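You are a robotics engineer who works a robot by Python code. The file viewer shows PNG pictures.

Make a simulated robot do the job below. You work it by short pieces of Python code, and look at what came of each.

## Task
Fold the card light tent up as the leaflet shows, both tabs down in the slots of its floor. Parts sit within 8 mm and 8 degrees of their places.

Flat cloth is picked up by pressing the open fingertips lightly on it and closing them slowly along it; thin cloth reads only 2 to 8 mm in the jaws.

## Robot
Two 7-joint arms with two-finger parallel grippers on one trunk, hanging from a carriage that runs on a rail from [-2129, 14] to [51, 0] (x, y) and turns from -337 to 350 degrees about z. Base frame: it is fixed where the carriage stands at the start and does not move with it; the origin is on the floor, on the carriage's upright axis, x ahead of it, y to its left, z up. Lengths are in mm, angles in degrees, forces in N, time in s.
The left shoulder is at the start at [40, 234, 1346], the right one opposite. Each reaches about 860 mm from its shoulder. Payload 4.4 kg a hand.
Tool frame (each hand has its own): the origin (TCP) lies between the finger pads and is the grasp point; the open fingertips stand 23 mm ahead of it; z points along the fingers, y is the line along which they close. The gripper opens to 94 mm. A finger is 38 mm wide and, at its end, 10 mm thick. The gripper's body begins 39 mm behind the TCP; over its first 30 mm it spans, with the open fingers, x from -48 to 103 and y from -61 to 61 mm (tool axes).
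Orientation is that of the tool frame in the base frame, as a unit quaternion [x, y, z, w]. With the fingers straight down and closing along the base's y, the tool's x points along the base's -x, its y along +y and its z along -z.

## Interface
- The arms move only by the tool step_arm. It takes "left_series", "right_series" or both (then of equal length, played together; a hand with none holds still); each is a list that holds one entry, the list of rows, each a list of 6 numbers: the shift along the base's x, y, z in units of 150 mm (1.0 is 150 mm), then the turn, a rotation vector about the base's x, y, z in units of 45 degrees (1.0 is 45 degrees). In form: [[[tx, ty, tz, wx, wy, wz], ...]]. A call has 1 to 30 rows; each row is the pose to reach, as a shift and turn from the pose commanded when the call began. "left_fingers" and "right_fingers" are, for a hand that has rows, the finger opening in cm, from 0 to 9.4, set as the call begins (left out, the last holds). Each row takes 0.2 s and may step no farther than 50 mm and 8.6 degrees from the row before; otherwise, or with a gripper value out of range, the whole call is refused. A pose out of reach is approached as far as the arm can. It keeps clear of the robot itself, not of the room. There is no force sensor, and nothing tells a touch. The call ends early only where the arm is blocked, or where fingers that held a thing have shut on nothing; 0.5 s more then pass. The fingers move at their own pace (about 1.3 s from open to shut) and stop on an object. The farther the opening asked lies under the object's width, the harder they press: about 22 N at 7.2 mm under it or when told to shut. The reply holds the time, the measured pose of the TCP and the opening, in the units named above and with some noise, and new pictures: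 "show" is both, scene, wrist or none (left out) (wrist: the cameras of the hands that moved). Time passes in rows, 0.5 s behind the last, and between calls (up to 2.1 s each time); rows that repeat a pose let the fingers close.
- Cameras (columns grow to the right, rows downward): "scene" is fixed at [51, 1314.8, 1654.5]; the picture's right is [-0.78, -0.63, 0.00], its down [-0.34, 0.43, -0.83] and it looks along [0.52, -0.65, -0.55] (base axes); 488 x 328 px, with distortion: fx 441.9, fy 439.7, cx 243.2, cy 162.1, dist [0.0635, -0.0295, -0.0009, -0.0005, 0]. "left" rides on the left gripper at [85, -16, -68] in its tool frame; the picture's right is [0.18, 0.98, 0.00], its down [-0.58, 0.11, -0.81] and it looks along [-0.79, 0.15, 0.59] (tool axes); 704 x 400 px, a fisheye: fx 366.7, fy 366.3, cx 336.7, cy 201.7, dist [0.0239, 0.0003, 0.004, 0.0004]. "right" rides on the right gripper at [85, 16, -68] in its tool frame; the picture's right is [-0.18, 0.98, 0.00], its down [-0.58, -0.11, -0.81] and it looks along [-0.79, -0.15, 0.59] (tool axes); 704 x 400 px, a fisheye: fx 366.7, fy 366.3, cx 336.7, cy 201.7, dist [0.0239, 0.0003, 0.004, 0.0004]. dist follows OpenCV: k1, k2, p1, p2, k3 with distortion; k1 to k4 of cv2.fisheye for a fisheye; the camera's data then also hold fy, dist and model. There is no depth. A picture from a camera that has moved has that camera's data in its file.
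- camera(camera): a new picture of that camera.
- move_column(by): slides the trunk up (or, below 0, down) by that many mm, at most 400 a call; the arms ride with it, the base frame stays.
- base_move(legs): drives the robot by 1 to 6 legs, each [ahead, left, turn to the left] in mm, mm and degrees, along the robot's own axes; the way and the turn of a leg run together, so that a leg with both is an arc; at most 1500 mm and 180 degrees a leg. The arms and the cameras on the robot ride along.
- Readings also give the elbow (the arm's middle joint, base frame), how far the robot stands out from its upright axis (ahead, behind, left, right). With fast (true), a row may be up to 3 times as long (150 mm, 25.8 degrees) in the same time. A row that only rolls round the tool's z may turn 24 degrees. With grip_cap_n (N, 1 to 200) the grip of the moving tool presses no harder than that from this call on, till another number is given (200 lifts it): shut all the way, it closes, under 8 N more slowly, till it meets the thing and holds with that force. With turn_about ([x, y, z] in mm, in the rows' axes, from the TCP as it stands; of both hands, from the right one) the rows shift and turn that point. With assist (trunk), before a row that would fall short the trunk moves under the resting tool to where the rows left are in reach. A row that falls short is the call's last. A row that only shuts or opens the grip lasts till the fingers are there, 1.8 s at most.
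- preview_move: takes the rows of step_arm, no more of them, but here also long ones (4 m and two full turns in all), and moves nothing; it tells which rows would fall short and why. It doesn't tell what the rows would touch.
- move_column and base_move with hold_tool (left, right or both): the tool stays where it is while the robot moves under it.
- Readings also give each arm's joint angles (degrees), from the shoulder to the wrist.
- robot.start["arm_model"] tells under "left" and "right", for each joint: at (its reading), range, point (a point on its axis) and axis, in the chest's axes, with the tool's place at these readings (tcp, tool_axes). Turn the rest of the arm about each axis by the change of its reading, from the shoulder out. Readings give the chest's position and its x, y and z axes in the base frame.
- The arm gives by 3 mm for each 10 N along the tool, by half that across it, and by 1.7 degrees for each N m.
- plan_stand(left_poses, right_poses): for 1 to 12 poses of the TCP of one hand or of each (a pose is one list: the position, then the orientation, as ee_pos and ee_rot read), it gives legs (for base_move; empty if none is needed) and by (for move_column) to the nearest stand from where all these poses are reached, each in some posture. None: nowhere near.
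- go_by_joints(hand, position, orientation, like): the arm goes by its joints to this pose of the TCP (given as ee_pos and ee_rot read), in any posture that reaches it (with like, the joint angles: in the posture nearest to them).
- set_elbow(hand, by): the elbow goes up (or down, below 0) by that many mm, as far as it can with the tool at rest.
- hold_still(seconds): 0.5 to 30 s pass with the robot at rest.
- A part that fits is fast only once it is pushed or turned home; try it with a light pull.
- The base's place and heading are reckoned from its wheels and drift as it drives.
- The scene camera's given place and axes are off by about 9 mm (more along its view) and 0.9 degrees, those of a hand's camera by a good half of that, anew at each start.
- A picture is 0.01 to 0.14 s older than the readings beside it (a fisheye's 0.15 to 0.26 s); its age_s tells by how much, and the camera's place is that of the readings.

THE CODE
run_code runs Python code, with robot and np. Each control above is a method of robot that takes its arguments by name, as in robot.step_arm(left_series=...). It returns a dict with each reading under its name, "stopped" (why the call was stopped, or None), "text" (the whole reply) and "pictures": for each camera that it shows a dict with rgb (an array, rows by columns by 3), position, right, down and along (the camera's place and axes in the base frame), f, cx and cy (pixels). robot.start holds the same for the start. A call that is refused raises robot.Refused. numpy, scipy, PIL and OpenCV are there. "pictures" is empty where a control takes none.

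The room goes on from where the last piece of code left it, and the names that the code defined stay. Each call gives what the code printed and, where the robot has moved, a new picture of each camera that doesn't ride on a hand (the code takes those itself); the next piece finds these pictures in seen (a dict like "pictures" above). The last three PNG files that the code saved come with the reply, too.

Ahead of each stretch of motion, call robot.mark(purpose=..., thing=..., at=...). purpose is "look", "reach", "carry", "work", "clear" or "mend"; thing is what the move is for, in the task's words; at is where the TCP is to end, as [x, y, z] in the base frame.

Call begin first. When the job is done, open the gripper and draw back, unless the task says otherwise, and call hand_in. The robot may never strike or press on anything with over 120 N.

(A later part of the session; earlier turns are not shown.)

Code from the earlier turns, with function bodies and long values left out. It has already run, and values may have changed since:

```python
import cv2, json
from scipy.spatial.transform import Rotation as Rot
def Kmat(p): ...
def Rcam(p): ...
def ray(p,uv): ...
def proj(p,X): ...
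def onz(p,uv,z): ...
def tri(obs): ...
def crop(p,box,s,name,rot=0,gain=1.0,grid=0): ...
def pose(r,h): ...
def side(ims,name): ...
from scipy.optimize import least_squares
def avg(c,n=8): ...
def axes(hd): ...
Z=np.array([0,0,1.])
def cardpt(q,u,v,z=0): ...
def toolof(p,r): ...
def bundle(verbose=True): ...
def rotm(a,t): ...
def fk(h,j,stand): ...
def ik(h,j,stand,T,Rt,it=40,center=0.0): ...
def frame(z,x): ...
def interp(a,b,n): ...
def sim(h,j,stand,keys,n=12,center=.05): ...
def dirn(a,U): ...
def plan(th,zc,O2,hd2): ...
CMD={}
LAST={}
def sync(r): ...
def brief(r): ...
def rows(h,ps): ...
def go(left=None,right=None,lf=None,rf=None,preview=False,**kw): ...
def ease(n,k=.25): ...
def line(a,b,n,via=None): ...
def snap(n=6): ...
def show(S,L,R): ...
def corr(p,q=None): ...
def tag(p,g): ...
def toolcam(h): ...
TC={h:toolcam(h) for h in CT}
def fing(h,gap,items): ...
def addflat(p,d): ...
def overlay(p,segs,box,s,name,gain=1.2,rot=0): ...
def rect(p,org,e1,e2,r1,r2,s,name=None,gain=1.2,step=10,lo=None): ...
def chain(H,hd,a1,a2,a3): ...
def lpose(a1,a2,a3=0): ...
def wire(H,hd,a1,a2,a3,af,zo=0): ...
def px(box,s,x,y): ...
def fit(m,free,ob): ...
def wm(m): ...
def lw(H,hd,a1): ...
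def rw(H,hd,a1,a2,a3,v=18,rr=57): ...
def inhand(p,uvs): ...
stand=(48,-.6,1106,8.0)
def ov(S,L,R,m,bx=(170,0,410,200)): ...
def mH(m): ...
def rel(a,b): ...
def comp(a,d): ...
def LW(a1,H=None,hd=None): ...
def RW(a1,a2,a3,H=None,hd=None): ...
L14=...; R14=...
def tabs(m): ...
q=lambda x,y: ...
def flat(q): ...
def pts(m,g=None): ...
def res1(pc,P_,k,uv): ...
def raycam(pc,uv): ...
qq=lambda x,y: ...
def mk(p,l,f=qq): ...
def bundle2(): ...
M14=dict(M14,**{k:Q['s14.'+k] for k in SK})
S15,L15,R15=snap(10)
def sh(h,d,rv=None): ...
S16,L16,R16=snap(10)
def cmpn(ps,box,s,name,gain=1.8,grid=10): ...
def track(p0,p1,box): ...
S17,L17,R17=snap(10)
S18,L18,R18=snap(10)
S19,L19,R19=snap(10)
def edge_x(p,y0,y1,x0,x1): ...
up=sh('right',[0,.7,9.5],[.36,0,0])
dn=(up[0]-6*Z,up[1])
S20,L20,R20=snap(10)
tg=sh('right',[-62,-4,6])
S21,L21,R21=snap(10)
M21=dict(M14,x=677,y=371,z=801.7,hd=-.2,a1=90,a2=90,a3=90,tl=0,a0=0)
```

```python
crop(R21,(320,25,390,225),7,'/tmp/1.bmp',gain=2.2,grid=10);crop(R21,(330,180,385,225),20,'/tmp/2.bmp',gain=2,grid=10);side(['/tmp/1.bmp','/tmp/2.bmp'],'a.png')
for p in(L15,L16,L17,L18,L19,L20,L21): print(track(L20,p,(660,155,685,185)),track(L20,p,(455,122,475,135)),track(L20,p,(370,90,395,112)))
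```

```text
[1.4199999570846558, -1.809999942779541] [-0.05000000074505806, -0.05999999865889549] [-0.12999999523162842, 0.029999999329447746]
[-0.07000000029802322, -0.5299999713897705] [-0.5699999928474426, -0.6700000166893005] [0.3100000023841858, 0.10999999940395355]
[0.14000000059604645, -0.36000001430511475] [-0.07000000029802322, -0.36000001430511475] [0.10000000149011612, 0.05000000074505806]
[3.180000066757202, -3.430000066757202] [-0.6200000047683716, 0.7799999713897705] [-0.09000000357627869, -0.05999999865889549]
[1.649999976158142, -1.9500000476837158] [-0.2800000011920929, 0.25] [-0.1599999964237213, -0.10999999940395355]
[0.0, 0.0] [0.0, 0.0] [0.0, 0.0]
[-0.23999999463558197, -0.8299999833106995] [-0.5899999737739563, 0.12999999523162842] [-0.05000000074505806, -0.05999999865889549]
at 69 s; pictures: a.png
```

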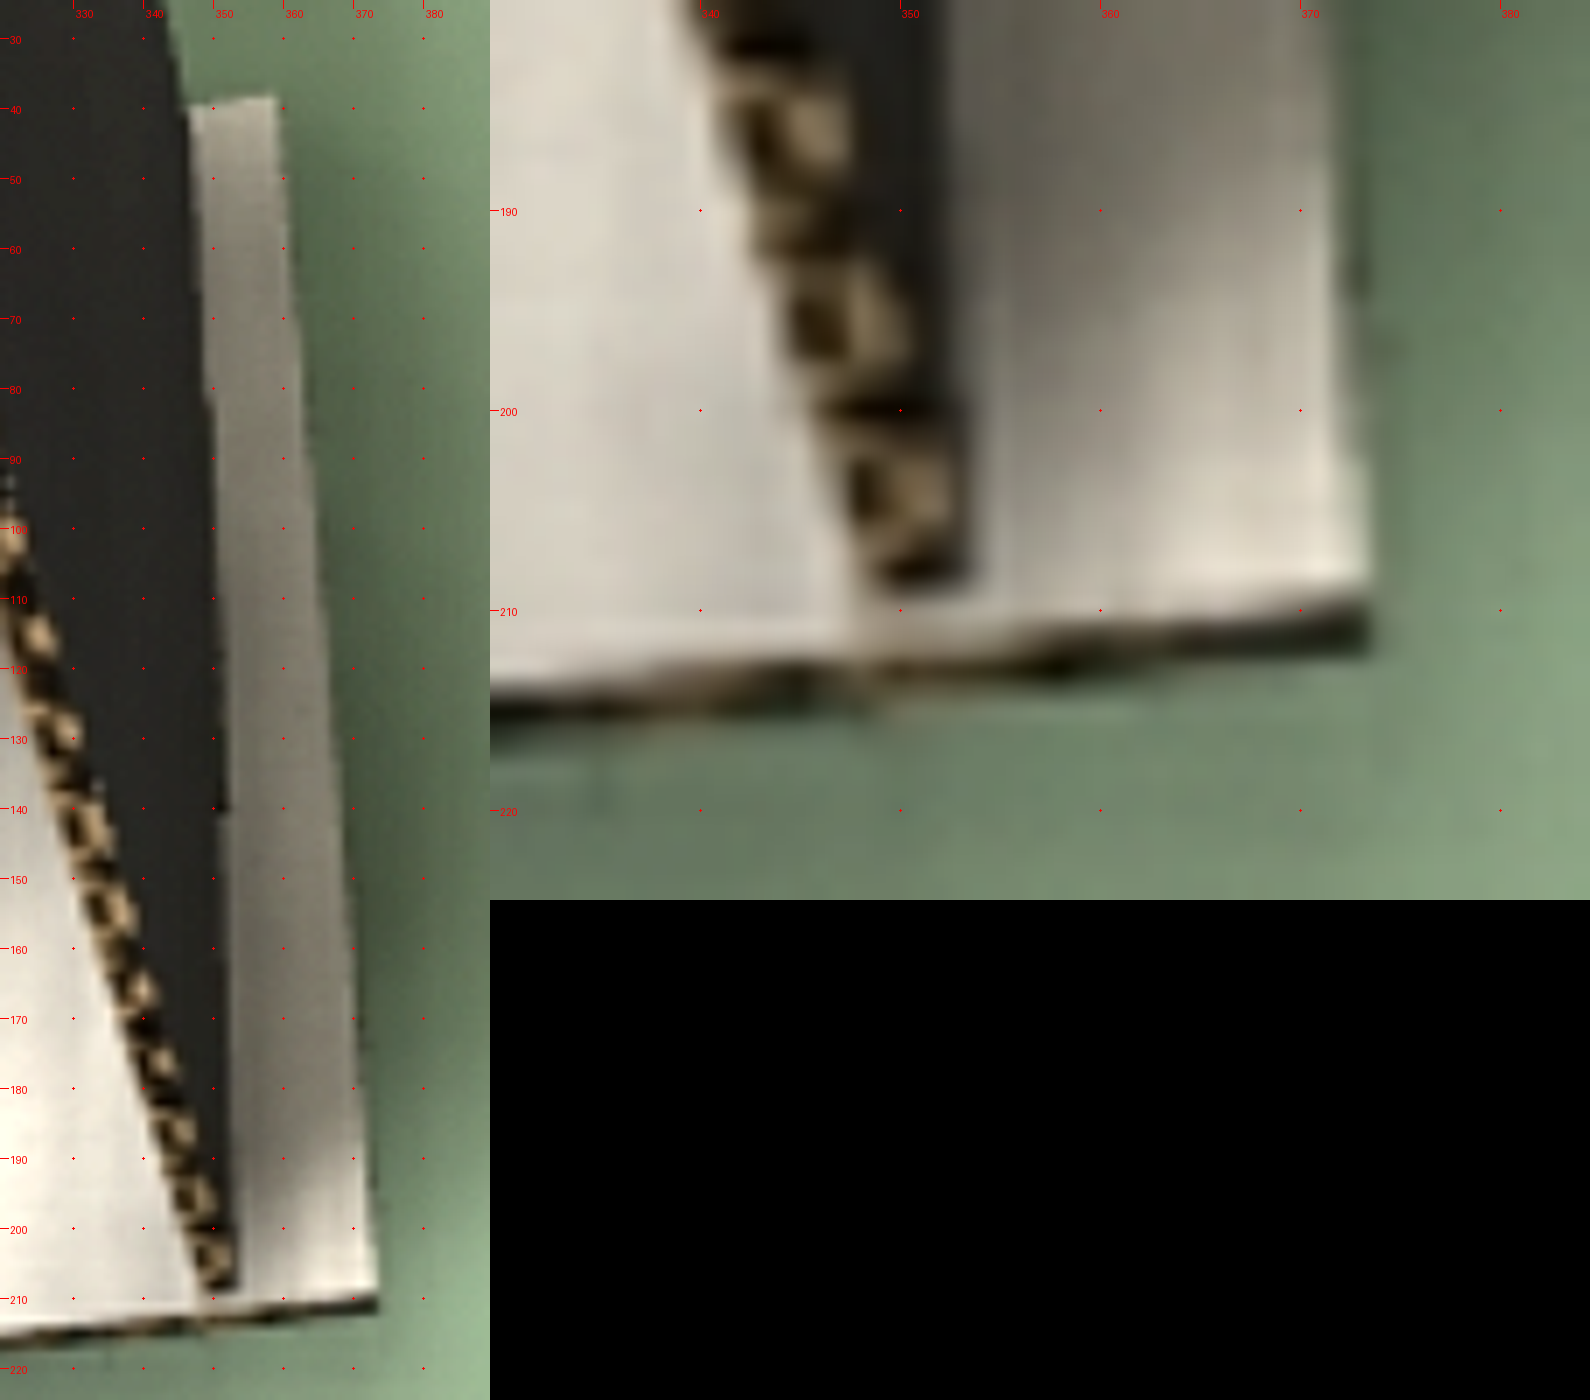

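```python
G=70
def boxpts(x,y,z_,n=5):
    return np.array([[a,b,c] for a in np.linspace(*x,n) for b in np.linspace(*y,n) for c in np.linspace(*z_,n)])
def handpts(G):
    fA=np.vstack([boxpts((-19,19),(G/2,G/2+10),(0,23)),boxpts((-19,19),(G/2,G/2+17),(-39,0))]);fB=fA*[1,-1,1]
    body=np.vstack([boxpts((-27,27),(-60,60),(-60,-39),9),boxpts((-27,27),(-52,52),(-97,-60),7),boxpts((-48,-26),(-22,22),(-97,-52)),boxpts((68,104),(0,34),(-88,-50)),boxpts((-52,52),(-50,50),(-200,-115))])
    return fA,fB,body
fA,fB,body=handpts(G)
def RVf(hd,az=35,p=30):
    U,V=axes(hd);az=np.radians(az);p=np.radians(p)
    return frame(np.cos(p)*(U*np.cos(az)-V*np.sin(az))-Z*np.sin(p),Z)
def vpose(m,af,r,clB=3.,off=0.,az=35,p=30):
    # finger A touches the flap (off mm away), its upper inner tip corner at radius r; finger B clB mm off the side wall
    m=dict(m,af=af);P_=pts(m);R=RVf(m['hd'],az,p)
    nf=(P_['fb_o']-P_['fb'])/1.5;n2=(P_['eb_o']-P_['eb'])/1.5;f=P_['fb']-P_['fb0'];f/=np.linalg.norm(f)
    A=np.array([nf,n2,f]);b=[nf@P_['fb_o']+off-(fA@R.T@nf).min(),n2@P_['eb_o']+clB-(fB@R.T@n2).min(),f@P_['fb0']+r-f@R@[19,G/2,23]]
    return np.linalg.solve(A,b),R
def clear(m,ps,sets=None):
    P_=pts(m);out={}
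    for nm,(o,a,b) in dict(roof=('h2f','h3f','h2b'),w2=('h3f','ef','h3b'),flap=('fa0','fa','fb0')).items():
        o,a,b=P_[o],P_[a]-P_[o],P_[b]-P_[o]
        for sn,S in(sets or dict(A=fA,B=fB,body=body)).items():
            X=ps[0]+S@ps[1].T-o;s=np.clip(X@a/(a@a),0,1);t=np.clip(X@b/(b@b),0,1)
            out[nm+'-'+sn]=round(np.linalg.norm(X-s[:,None]*a-t[:,None]*b,axis=1).min()-1.5,1)
    X=ps[0]+np.vstack([fA,fB,body])@ps[1].T;out['zmin']=round(X[:,2].min());k=(X[:,1]<85)&(X[:,0]>600);out['z over cloth']=round(X[k,2].min()) if k.any() else None
    return {k:(float(v) if v is not None else v) for k,v in out.items()}
H3=np.array([748,396,801.7]);hd3=-43
M22=dict(M21,x=H3[0],y=H3[1],hd=hd3)
rr=lambda af:np.interp(af,[0,30,60,85],[55,58,68,82])
for af in(0,20,40,60,75,85,90):
    ps=vpose(M22,af,rr(af),4);print(af,ps[0],clear(dict(M22,af=af),ps),np.linalg.norm(ps[0]-162*ps[1][:,2]-[120,-227,1106]).round())
def rigid(ps,m0,m1):
    B=rotm(Z,np.radians(m1['hd']-m0['hd']));return mH(m1)+B@(ps[0]-mH(m0)),B@ps[1]
N=26
ms=[M21]*6+[dict(M21,x=M21['x']+(H3[0]-M21['x'])*s,y=M21['y']+(H3[1]-M21['y'])*s,hd=M21['hd']+(hd3-M21['hd'])*s) for s in ease(N-6)]
lp=[rigid(CMD['left'],M21,m) for m in ms];lp=[(t+.6*Z*min(1,i/8),R) for i,(t,R) in enumerate(lp)]
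pre=vpose(M22,0,55,4,off=18)
rp=line(CMD['right'],pre,N,via=[np.array([600,130,1020.]),np.array([680,90,1040.])])
for i in range(0,N,3): c=clear(ms[i],rp[i]);print(i,min((v,k) for k,v in c.items() if v is not None),c['z over cloth'])
go(lp,rp,preview=True);
```

```text
0 [761.1  98.6 966.2] {'roof-A': 61.6, 'roof-B': 19.1, 'roof-body': 80.5, 'w2-A': 66.4, 'w2-B': 19.1, 'w2-body': 80.5, 'flap-A': 0.0, 'flap-B': 20.7, 'flap-body': 29.0, 'zmin': 938.0, 'z over cloth': 950.0} 652.0
20 [767.3  92.9 939.3] {'roof-A': 62.3, 'roof-B': 9.4, 'roof-body': 71.5, 'w2-A': 71.1, 'w2-B': 9.4, 'w2-body': 71.5, 'flap-A': -0.0, 'flap-B': 10.8, 'flap-body': 44.1, 'zmin': 911.0, 'z over cloth': 920.0} 659.0
40 [764.5  95.5 907.5] {'roof-A': 62.9, 'roof-B': 22.6, 'roof-body': 55.8, 'w2-A': 67.5, 'w2-B': 4.5, 'w2-body': 55.8, 'flap-A': -0.0, 'flap-B': 16.5, 'flap-body': 49.8, 'zmin': 880.0, 'z over cloth': 888.0} 662.0
60 [751.2 107.9 877.2] {'roof-A': 66.4, 'roof-B': 46.3, 'roof-body': 44.4, 'w2-A': 52.3, 'w2-B': 4.0, 'w2-body': 43.7, 'flap-A': -0.0, 'flap-B': 33.9, 'flap-body': 38.3, 'zmin': 849.0, 'z over cloth': 862.0} 659.0
75 [736.4 121.7 858.4] {'roof-A': 65.3, 'roof-B': 61.7, 'roof-body': 21.0, 'w2-A': 35.8, 'w2-B': 4.0, 'w2-body': 21.0, 'flap-A': 0.0, 'flap-B': 44.8, 'flap-body': 22.8, 'zmin': 830.0, 'z over cloth': 843.0} 654.0
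85 [727.2 130.2 850.3] {'roof-A': 63.3, 'roof-B': 68.4, 'roof-body': 10.5, 'w2-A': 25.5, 'w2-B': 4.0, 'w2-body': 10.5, 'flap-A': 0.0, 'flap-B': 47.9, 'flap-body': 12.6, 'zmin': 822.0, 'z over cloth': 835.0} 651.0
90 [722.  135.1 849.8] {'roof-A': 59.6, 'roof-B': 68.7, 'roof-body': 7.3, 'w2-A': 19.6, 'w2-B': 4.0, 'w2-body': 7.3, 'flap-A': -0.0, 'flap-B': 49.0, 'flap-body': 8.8, 'zmin': 822.0, 'z over cloth': 834.0} 648.0
0 (34.3, 'w2-B') None
3 (28.0, 'roof-B') None
6 (35.9, 'roof-B') 929.0
9 (37.8, 'roof-B') 968.0
12 (48.3, 'roof-B') 972.0
15 (64.0, 'roof-B') 984.0
18 (59.8, 'roof-A') 985.0
21 (29.1, 'flap-A') 975.0
24 (18.7, 'flap-A') 968.0
right hand would fall short: row 10, 11, 12, 13, 14, 15, 16, 17, 18, 19, 20, 21, 22, 23, 24, 25, 26 (row 10: joint 5 at its end (1 is at the shoulder); short by 7.0 mm and 3.0 degrees; another posture of the arm reaches the last pose; with assist the robot looks for a place from which the rows are in reach)
at 69 s; pictures: scene
```

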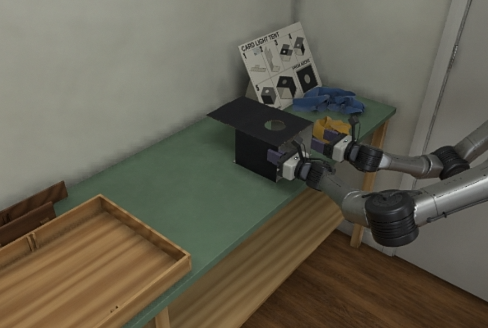

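```python
H3=np.array([739,421,801.7]);hd3=-41
M22=dict(M21,x=H3[0],y=H3[1],hd=hd3)
rr=lambda af:np.interp(af,[0,30,60,85],[55,57,65,77])
N=22
ms=[M21]*3+[dict(M21,x=M21['x']+(H3[0]-M21['x'])*s,y=M21['y']+(H3[1]-M21['y'])*s,hd=M21['hd']+(hd3-M21['hd'])*s) for s in ease(N-3)]
lp=[rigid(CMD['left'],M21,m) for m in ms];lp=[(t+.6*Z*min(1,i/5),R) for i,(t,R) in enumerate(lp)]
mid=(np.array([640,125,1010.]),frame([np.cos(.35),np.sin(.35),.12],Z))
rp=line(CMD['right'],mid,13,via=[np.array([600,140,920.])])
for i in range(0,N,2): c=clear(ms[i],rp[min(i,12)]);print(i,min((v,k) for k,v in c.items() if v is not None),c['z over cloth'])
go(lp,rp,preview=True)
jm=sim('right',LAST['right_joint angles'],stand,[('mid',mid)],center=.02)
pre=vpose(M22,0,55,4,off=30)
jt,e,a,ps=ik('right',[65,5,-45,35,70,-65,115],stand,*pre);print(jt,e,a,ps[3])
sim('right',jt,stand,[(f'af{af}',vpose(M22,af,rr(af),4)) for af in(0,40,90)],center=0)
for s in np.linspace(0,1,9):
    t,R,_,_=fk('right',jm+(jt-jm)*s,stand);c=clear(M22,(t,R));print(t,min((v,k) for k,v in c.items() if v is not None))
print(clear(dict(M22,af=90),vpose(M22,90,77,0)))
```

```text
0 (34.3, 'w2-B') None
2 (35.8, 'roof-B') None
4 (35.5, 'roof-B') None
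6 (29.3, 'w2-B') 919.0
8 (24.0, 'roof-B') 938.0
10 (49.1, 'roof-B') 965.0
12 (63.0, 'roof-B') 976.0
14 (66.3, 'roof-B') 976.0
16 (69.1, 'roof-B') 976.0
18 (70.9, 'roof-B') 976.0
20 (71.5, 'roof-B') 976.0
every row is in reach
right mid        [ 36.  -0. -43. 103. 146.  50.  46.] err 0,0 worst 0 elbow [ 352. -171.  816.] wrist [489.  70. 991.]
[ 68.6   2.2 -34.8  49.1  80.7 -69.4 128.9] 0.00832629691621623 0.0006611464883240603 [ 474.7 -174.1  993. ]
right af0        [ 66.   2. -35.  48.  81. -68. 126.] err 0,0 worst 0 elbow [ 470. -173.  979.] wrist [ 748.  -15. 1047.]
right af40       [ 63.   1. -34.  43.  82. -65. 119.] err 0,0 worst 0 elbow [ 462. -168.  960.] wrist [750. -18. 990.]
right af90       [ 55.  -0. -37.  51.  78. -60. 123.] err 0,0 worst 0 elbow [ 437. -162.  914.] wrist [708.  20. 936.]
[ 640.  125. 1010.] (71.6, 'roof-B')
[ 665.   136.3 1045.6] (95.0, 'roof-body')
[ 681.7  151.  1071.4] (89.4, 'roof-body')
[ 694.3  166.9 1084.2] (86.9, 'roof-body')
[ 706.2  180.3 1083. ] (81.6, 'roof-body')
[ 719.7  186.1 1069.2] (72.4, 'roof-body')
[ 735.   180.2 1046.6] (64.4, 'roof-body')
[ 750.3  159.7 1020.4] (50.4, 'roof-B')
[762.5 124.3 996.2] (30.0, 'flap-A')
{'roof-A': 55.0, 'roof-B': 62.3, 'roof-body': 7.2, 'w2-A': 21.9, 'w2-B': -0.0, 'w2-body': 7.2, 'flap-A': -0.0, 'flap-B': 46.7, 'flap-body': 9.6, 'zmin': 827.0, 'z over cloth': 845.0}
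at 69 s; pictures: scene
```

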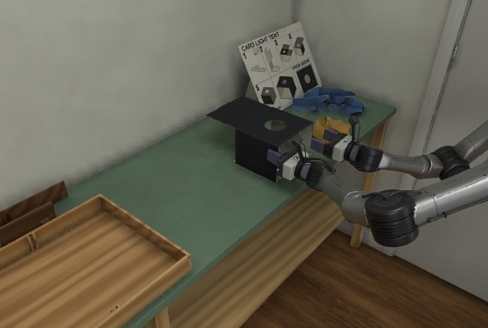

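```python
robot.mark(purpose='carry',thing='card light tent: turn its back flap toward the right hand',at=lp[-1][0].tolist())
r=go(lp,rp)
S22,L22,R22=snap(10);ov(S22,L22,R22,M22,(170,40,410,240))
print(track(L20,L22,(660,155,685,185)),track(L20,L22,(455,122,475,135)),track(L20,L22,(370,90,395,112)))
```

```text
stopped: None t 74.2
left [746.9 413.2 899.6] gap 2.3 dev [-1.  -1.5  0.6] [-0.1  0.2  0.1] j [  81.   37. -116.   46. -135.  -49.   53.] elbow [ 332.  484. 1040.]
right [ 638.7  126.  1009. ] gap 70.0 dev [-1.3  1.  -1. ] [ 0.   0.1 -0.2] j [ 36.  -1. -42. 103. 146.  50.  46.] elbow [ 352. -166.  814.]
[-0.07999999821186066, -2.119999885559082] [-0.8600000143051147, -1.090000033378601] [0.28999999165534973, -1.190000057220459]
at 74 s; pictures: scene, a.png, b.png, c.png
```

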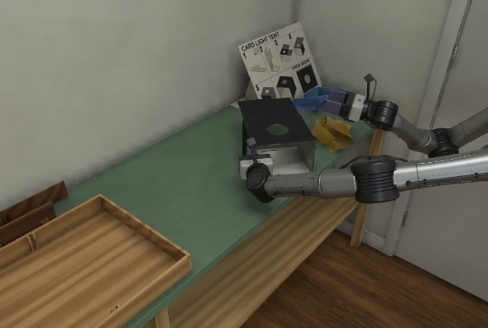

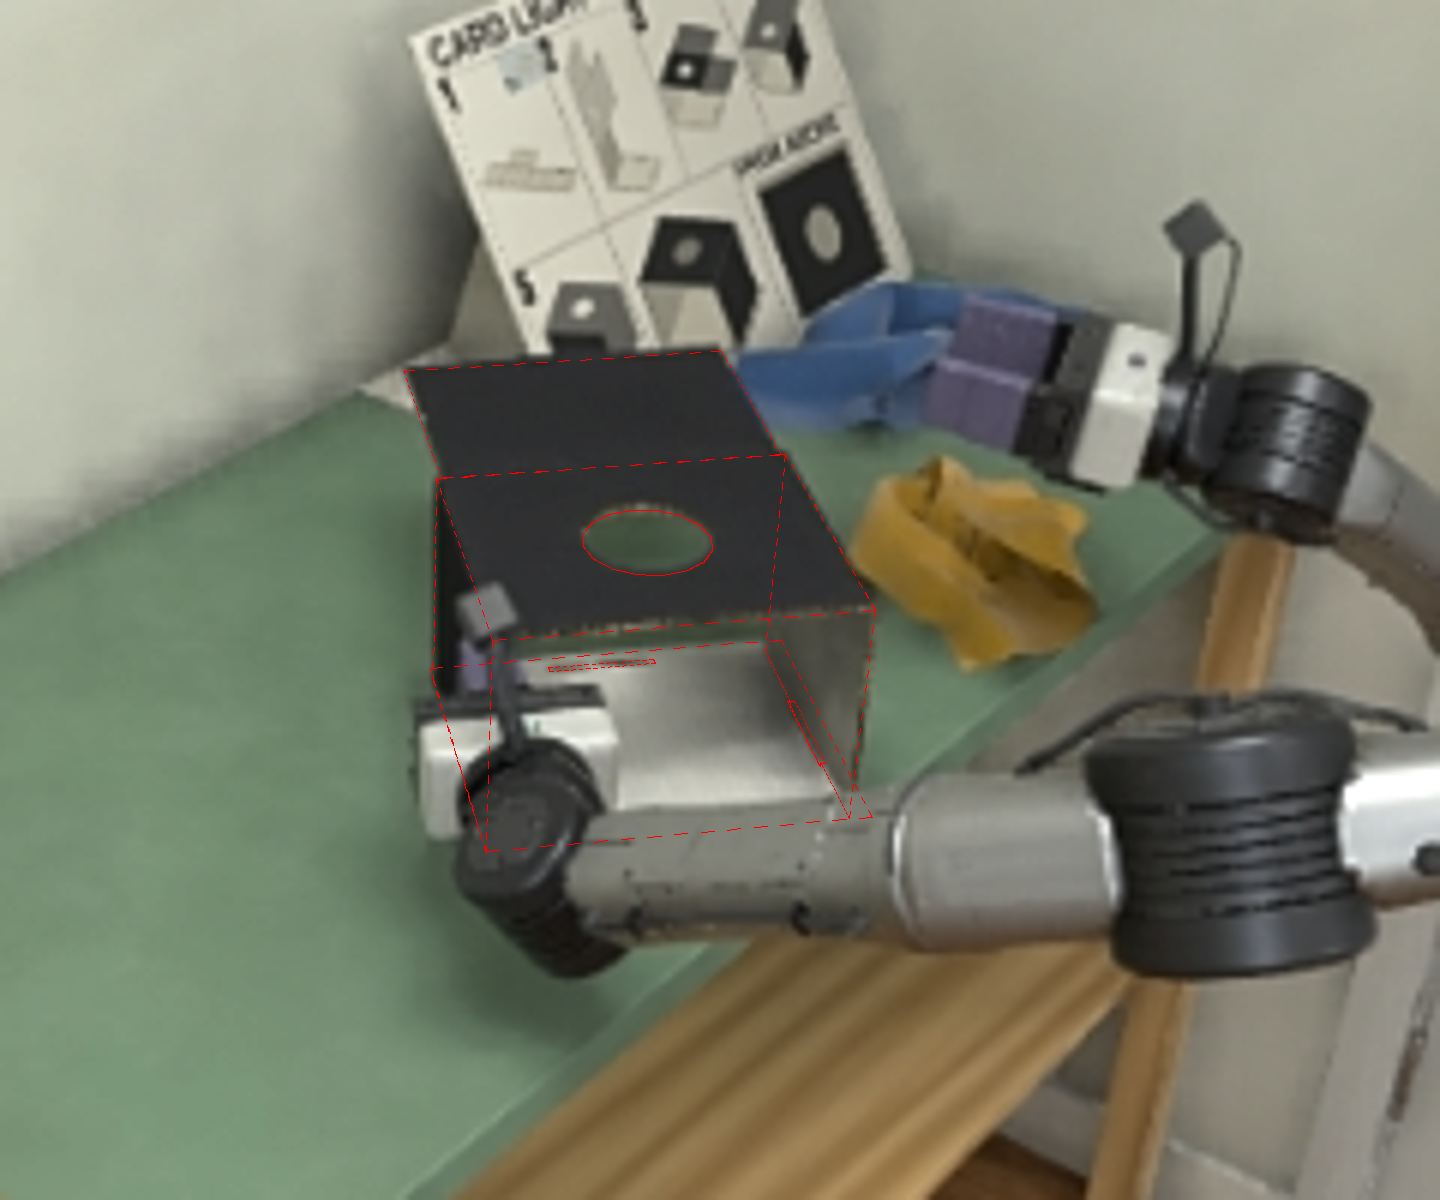

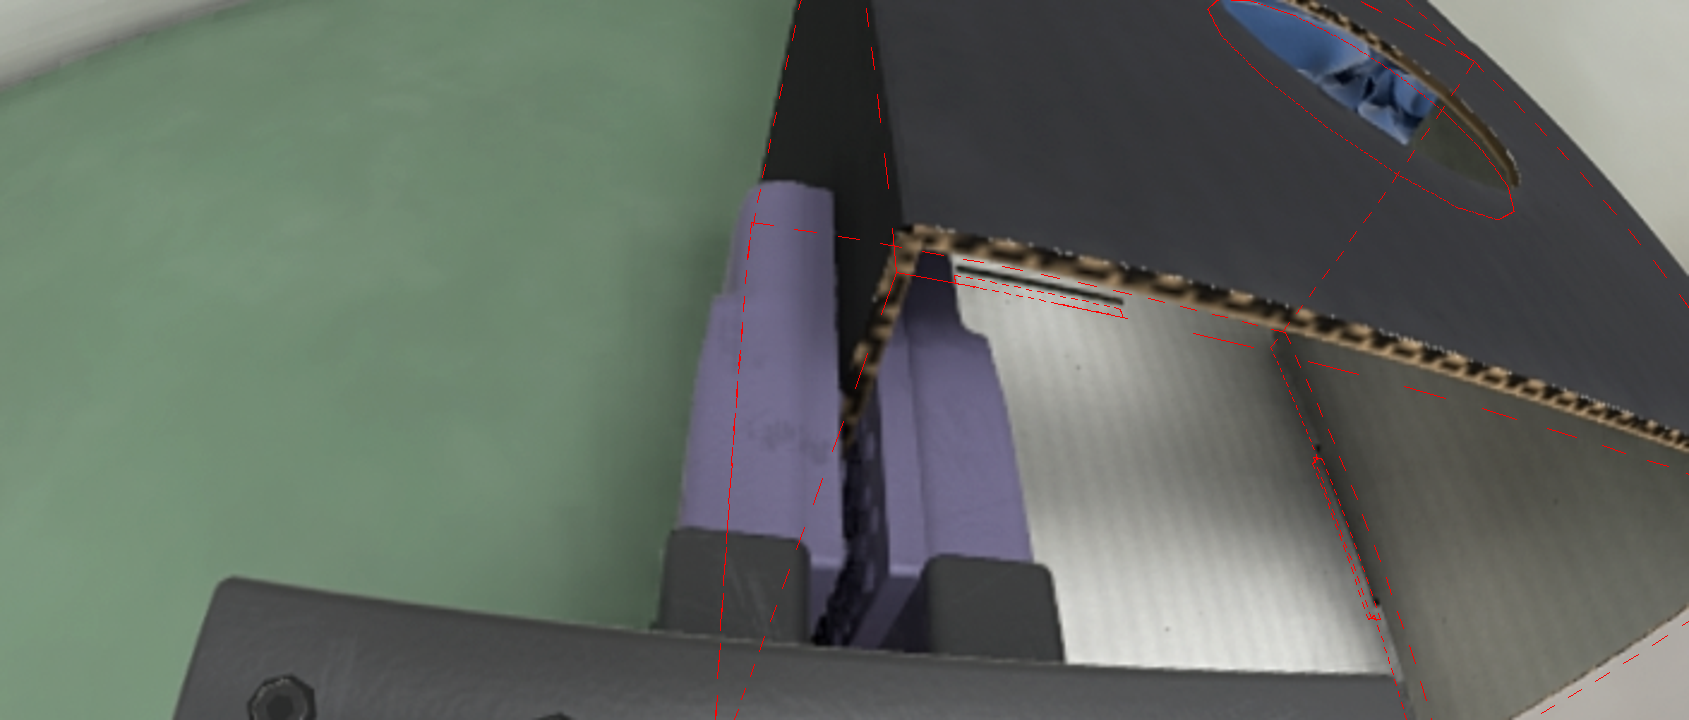

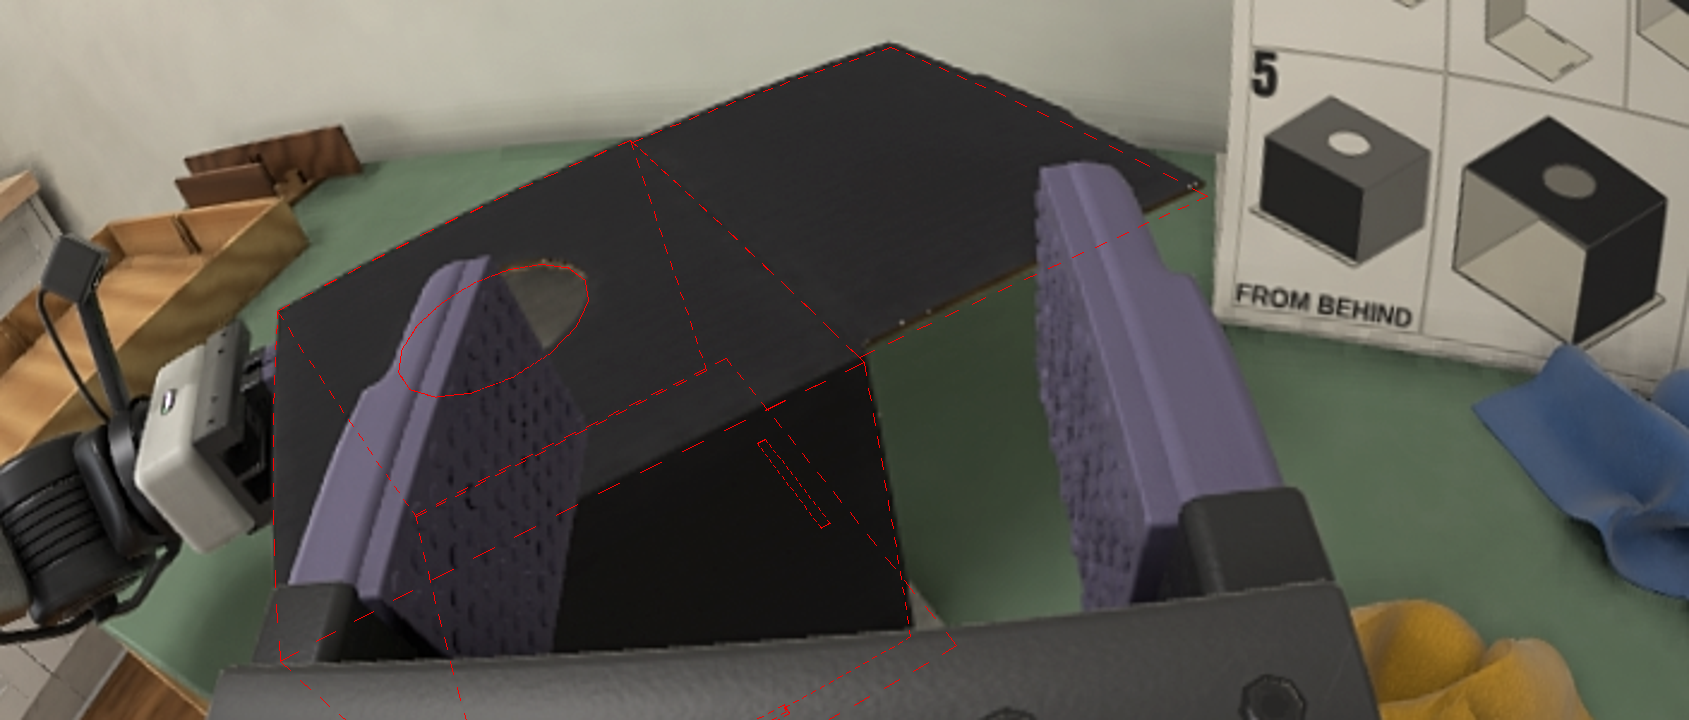

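```python
robot.mark(purpose='reach',thing='card light tent: back flap',at=pre[0].tolist())
r=robot.go_by_joints(hand='right',position=pre[0].tolist(),orientation=Rot.from_matrix(pre[1]).as_quat().tolist(),like=jt.tolist())
CMD['right']=pre; brief(r)
S23,L23,R23=snap(10);ov(S23,L23,R23,M22,(170,40,410,240))
print(track(L22,L23,(660,155,685,185)),track(L22,L23,(455,122,475,135)),track(L22,L23,(370,90,395,112)))
```

```text
stopped: None t 77.5
left [746.9 413.3 899.6] gap 2.3 dev [-1.  -1.4  0.6] [-0.1  0.1 -0.1] j [  81.   37. -116.   46. -135.  -49.   53.] elbow [ 333.  487. 1041.]
right [762.2 123.5 995.8] gap 70.0 dev [-0.3 -0.8 -0.4] [0.  0.3 0.3] j [ 68.   2. -33.  49.  79. -71. 129.] elbow [ 475. -172.  990.]
[0.10999999940395355, 0.1899999976158142] [0.20999999344348907, 0.05000000074505806] [-0.09000000357627869, 0.009999999776482582]
at 78 s; pictures: scene, a.png, b.png, c.png
```

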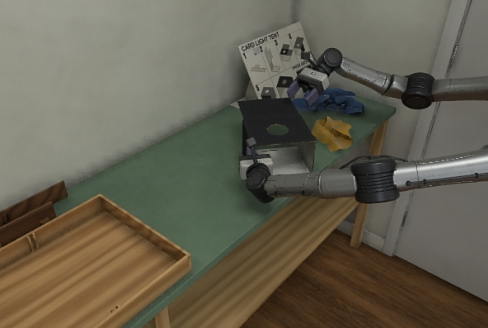

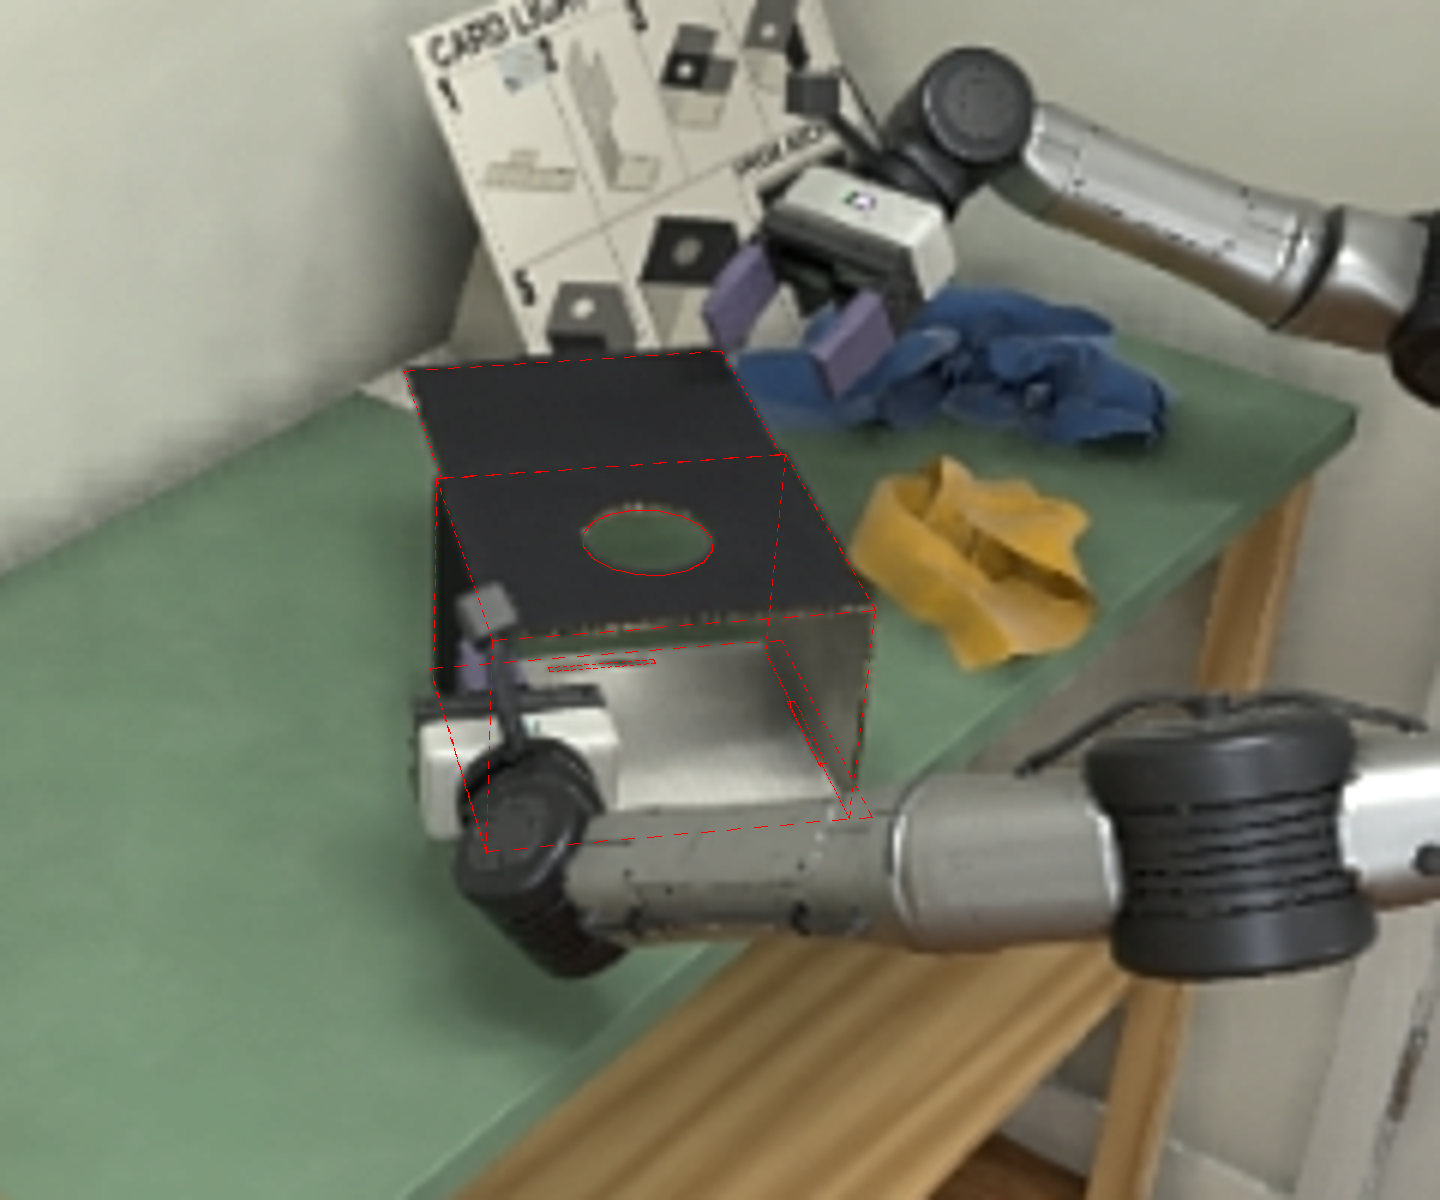

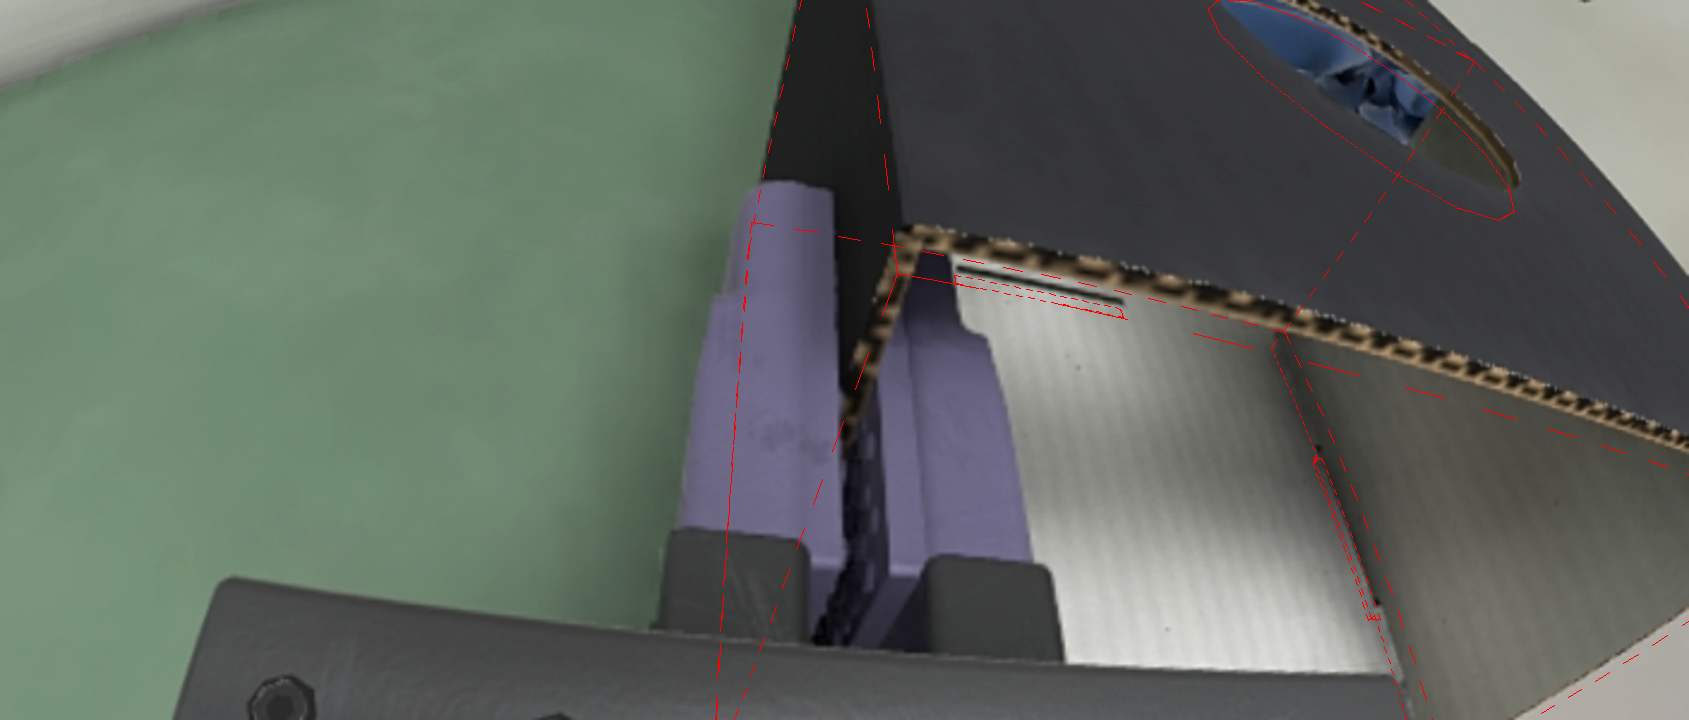

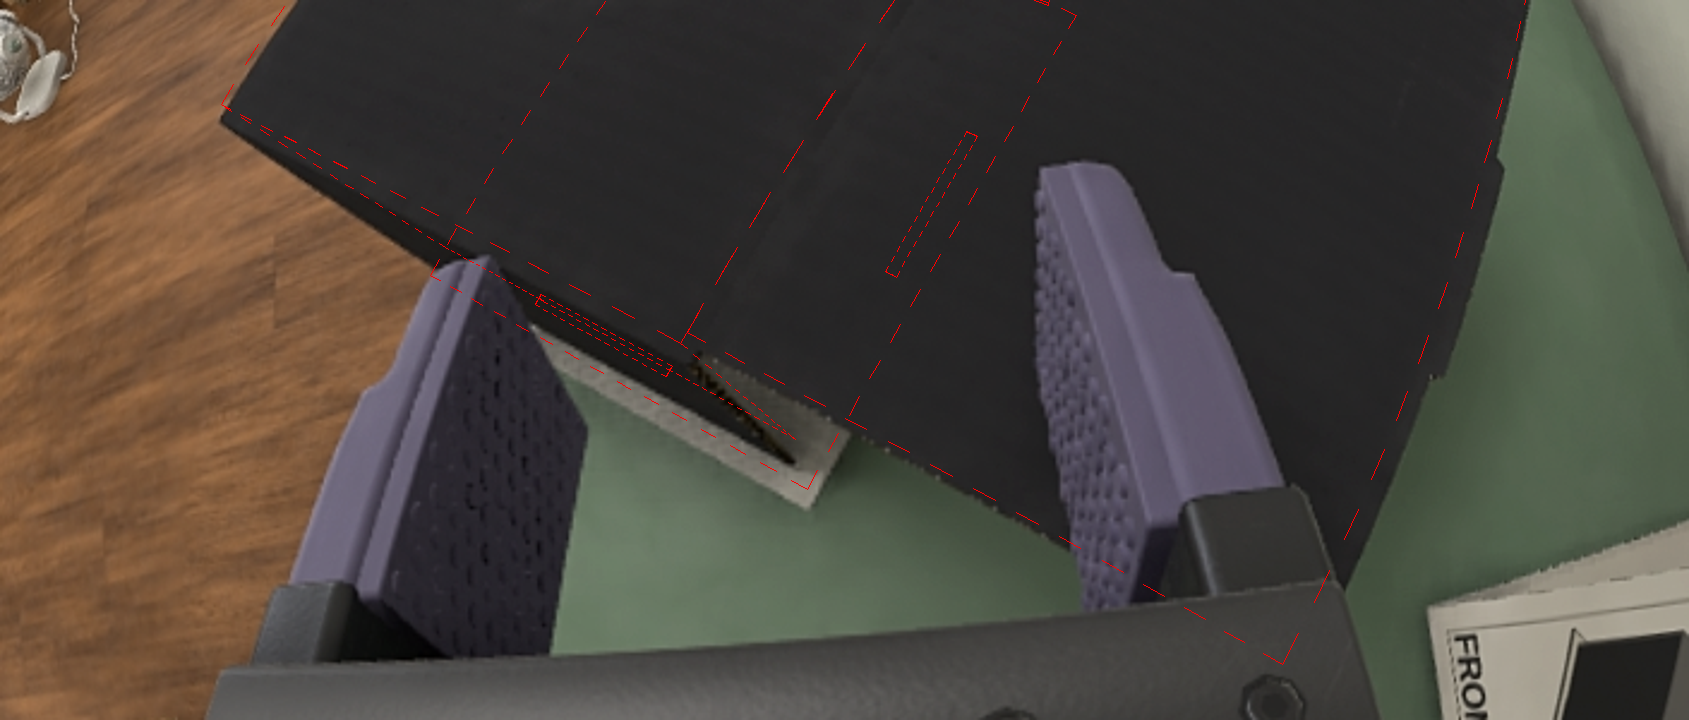

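```python
def loc(p,m,ob,free=(),sdm=None):
    # pose of the hand relative to the model tent, from its own picture
    pc0=corr(p);tc=corr(TC[p['name']]);Rt=Rcam(pc0).T@Rcam(tc);tt=pc0['position']-Rt@tc['position'];m=dict(m);m0=dict(m)
    def cam(x):
        R=Rot.from_rotvec(np.radians(x[3:6])).as_matrix()@Rt;t=tt+x[:3];o=dict(pc0);o['position']=t+R@tc['position'];o['right'],o['down'],o['along']=Rcam(tc)@R.T;return o,t,R
    def f(x):
        for k,v in zip(free,x[6:]): m[k]=m0[k]+v
        pc=cam(x)[0];P_=pts(m);r=[]
        for k,uv in ob: r+=res1(pc,P_,k,uv)
        return np.r_[np.array(r)/.6,x[:3]/4,x[3:6]/.8,x[6:]/np.array(sdm or [5]*len(free))]
    s=least_squares(f,np.zeros(6+len(free)));f(s.x);pc,t,R=cam(s.x);U,V=axes(m['hd']);B=np.array([U,V,Z])
    print('hand offset uvz',B@s.x[:3],'rot',B@s.x[3:6],{k:round(float(m[k]),2) for k in free},'res',np.round(s.fun[:-6-len(free)]*.6,1).tolist())
    return (t,R),m,pc
_p2=pts
def pts(m,g=None):
    P_=_p2(m,g);nr=np.cross(P_['h2b']-P_['h2f'],P_['h2f']-P_['h3f']);nr/=np.linalg.norm(nr)
    for k in('h3f','h3b','h2f','h2b'): P_[k+'_t']=P_[k]+1.5*nr
    dr=(P_['h3f']-P_['h2f'])/np.linalg.norm(P_['h3f']-P_['h2f'])
    for s_ in('','_o','_i'): P_['tB1'+s_]=P_['tB1'+s_]+dr;P_['tB2'+s_]=P_['tB2'+s_]-dr
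    return P_
ob=[('h3f_o',qq(219,119)),(('h3f_t','h2f_t'),qq(295,2)),('eb',qq(793,462)),('fbk',qq(807,509)),(('fbk','ff'),qq(565,376)),(('h3f_o','ef_o'),qq(430,266)),(('h3b','eb'),qq(703,372)),('tB2_o',qq(1441,378)),('tB1_o',qq(1505,166)),(('fb0_o','fb_o'),qq(1068,547)),(('fb0_o','fb_o'),qq(720,361)),(('fa_o','fb_o'),qq(1350,585)),(('fa_o','fb_o'),qq(1531,2))]
hp,m_,pc=loc(R23,M22,ob,('af',),[1])
U3,V3=axes(hd3);B3=np.array([U3,V3,Z])
def tipsuvz(hp): return [B3@(hp[0]+hp[1]@[19,s*G/2,23]-H3) for s in(1,-1)]
print(tipsuvz(hp),tipsuvz(CMD['right']))
```

```text
hand offset uvz [ 0.5 -5.9  0.4] rot [-0.5  2.1 -0.4] {'af': -1.39} res [-0.2, 0.8, 0.5, 0.3, -0.4, -0.4, 1.4, -0.1, 0.6, 0.4, 0.3, 2.2, 0.6, -1.4, 0.2, 0.8, -1.2, -0.6]
[array([-164.6,  217.7,  202.2]), array([-204.5,  160.3,  200.4])] [array([-164.3,  224.2,  199.5]), array([-204.5,  166.9,  199.5])]
at 78 s; pictures: none, as the robot has not moved
```

```python
M24=dict(M22,x=H3[0]+4*V3[0]-1*U3[0],y=H3[1]+4*V3[1]-1*U3[1]);H4=mH(M24)
def resample(ps,n,k=.2):
    T=np.array([p[0] for p in ps]);d=np.r_[0,np.cumsum(np.linalg.norm(np.diff(T,axis=0),axis=1))]
    return [(np.array([np.interp(s*d[-1],d,T[:,i]) for i in range(3)]),ps[-1][1]) for s in ease(n,k)]
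rp=resample([CMD['right']]+[vpose(M24,af,rr(af),5) for af in np.linspace(0,72,25)],18)
pv=go(right=rp,preview=True)
if 'every row' in pv['text']:
    robot.mark(purpose='work',thing='card light tent: fold the back flap down (leaflet step 5)',at=vpose(M24,90,77,0)[0].tolist())
    r=go(right=rp)
    M24['af']=72
    S24,L24,R24=snap(10);ov(S24,L24,R24,M24,(170,40,410,240))
    overlay(R24,wm(M24),(0,0,704,300),2.4,'c.png',gain=1.6)
    print(track(L22,L24,(660,155,685,185)),track(L22,L24,(455,122,475,135)),track(L22,L24,(370,90,395,112)))
```

```text
every row is in reach
stopped: None t 81.4
left [746.7 415.6 899.4] gap 2.2 dev [-1.2  0.9  0.4] [ 0.2  0.2 -0.5] j [  81.   37. -117.   46. -136.  -50.   53.] elbow [ 331.  482. 1044.]
right [739.5 140.3 865.5] gap 70.2 dev [-0.8 -0.6  0.5] [-0.  -0.1  0. ] j [ 57.  -0. -33.  48.  77. -63. 120.] elbow [ 443. -162.  921.]
[-11.630000114440918, -1.75] [2.0, 0.6000000238418579] [-0.1899999976158142, -0.09000000357627869]
at 81 s; pictures: scene, a.png, b.png, c.png
```

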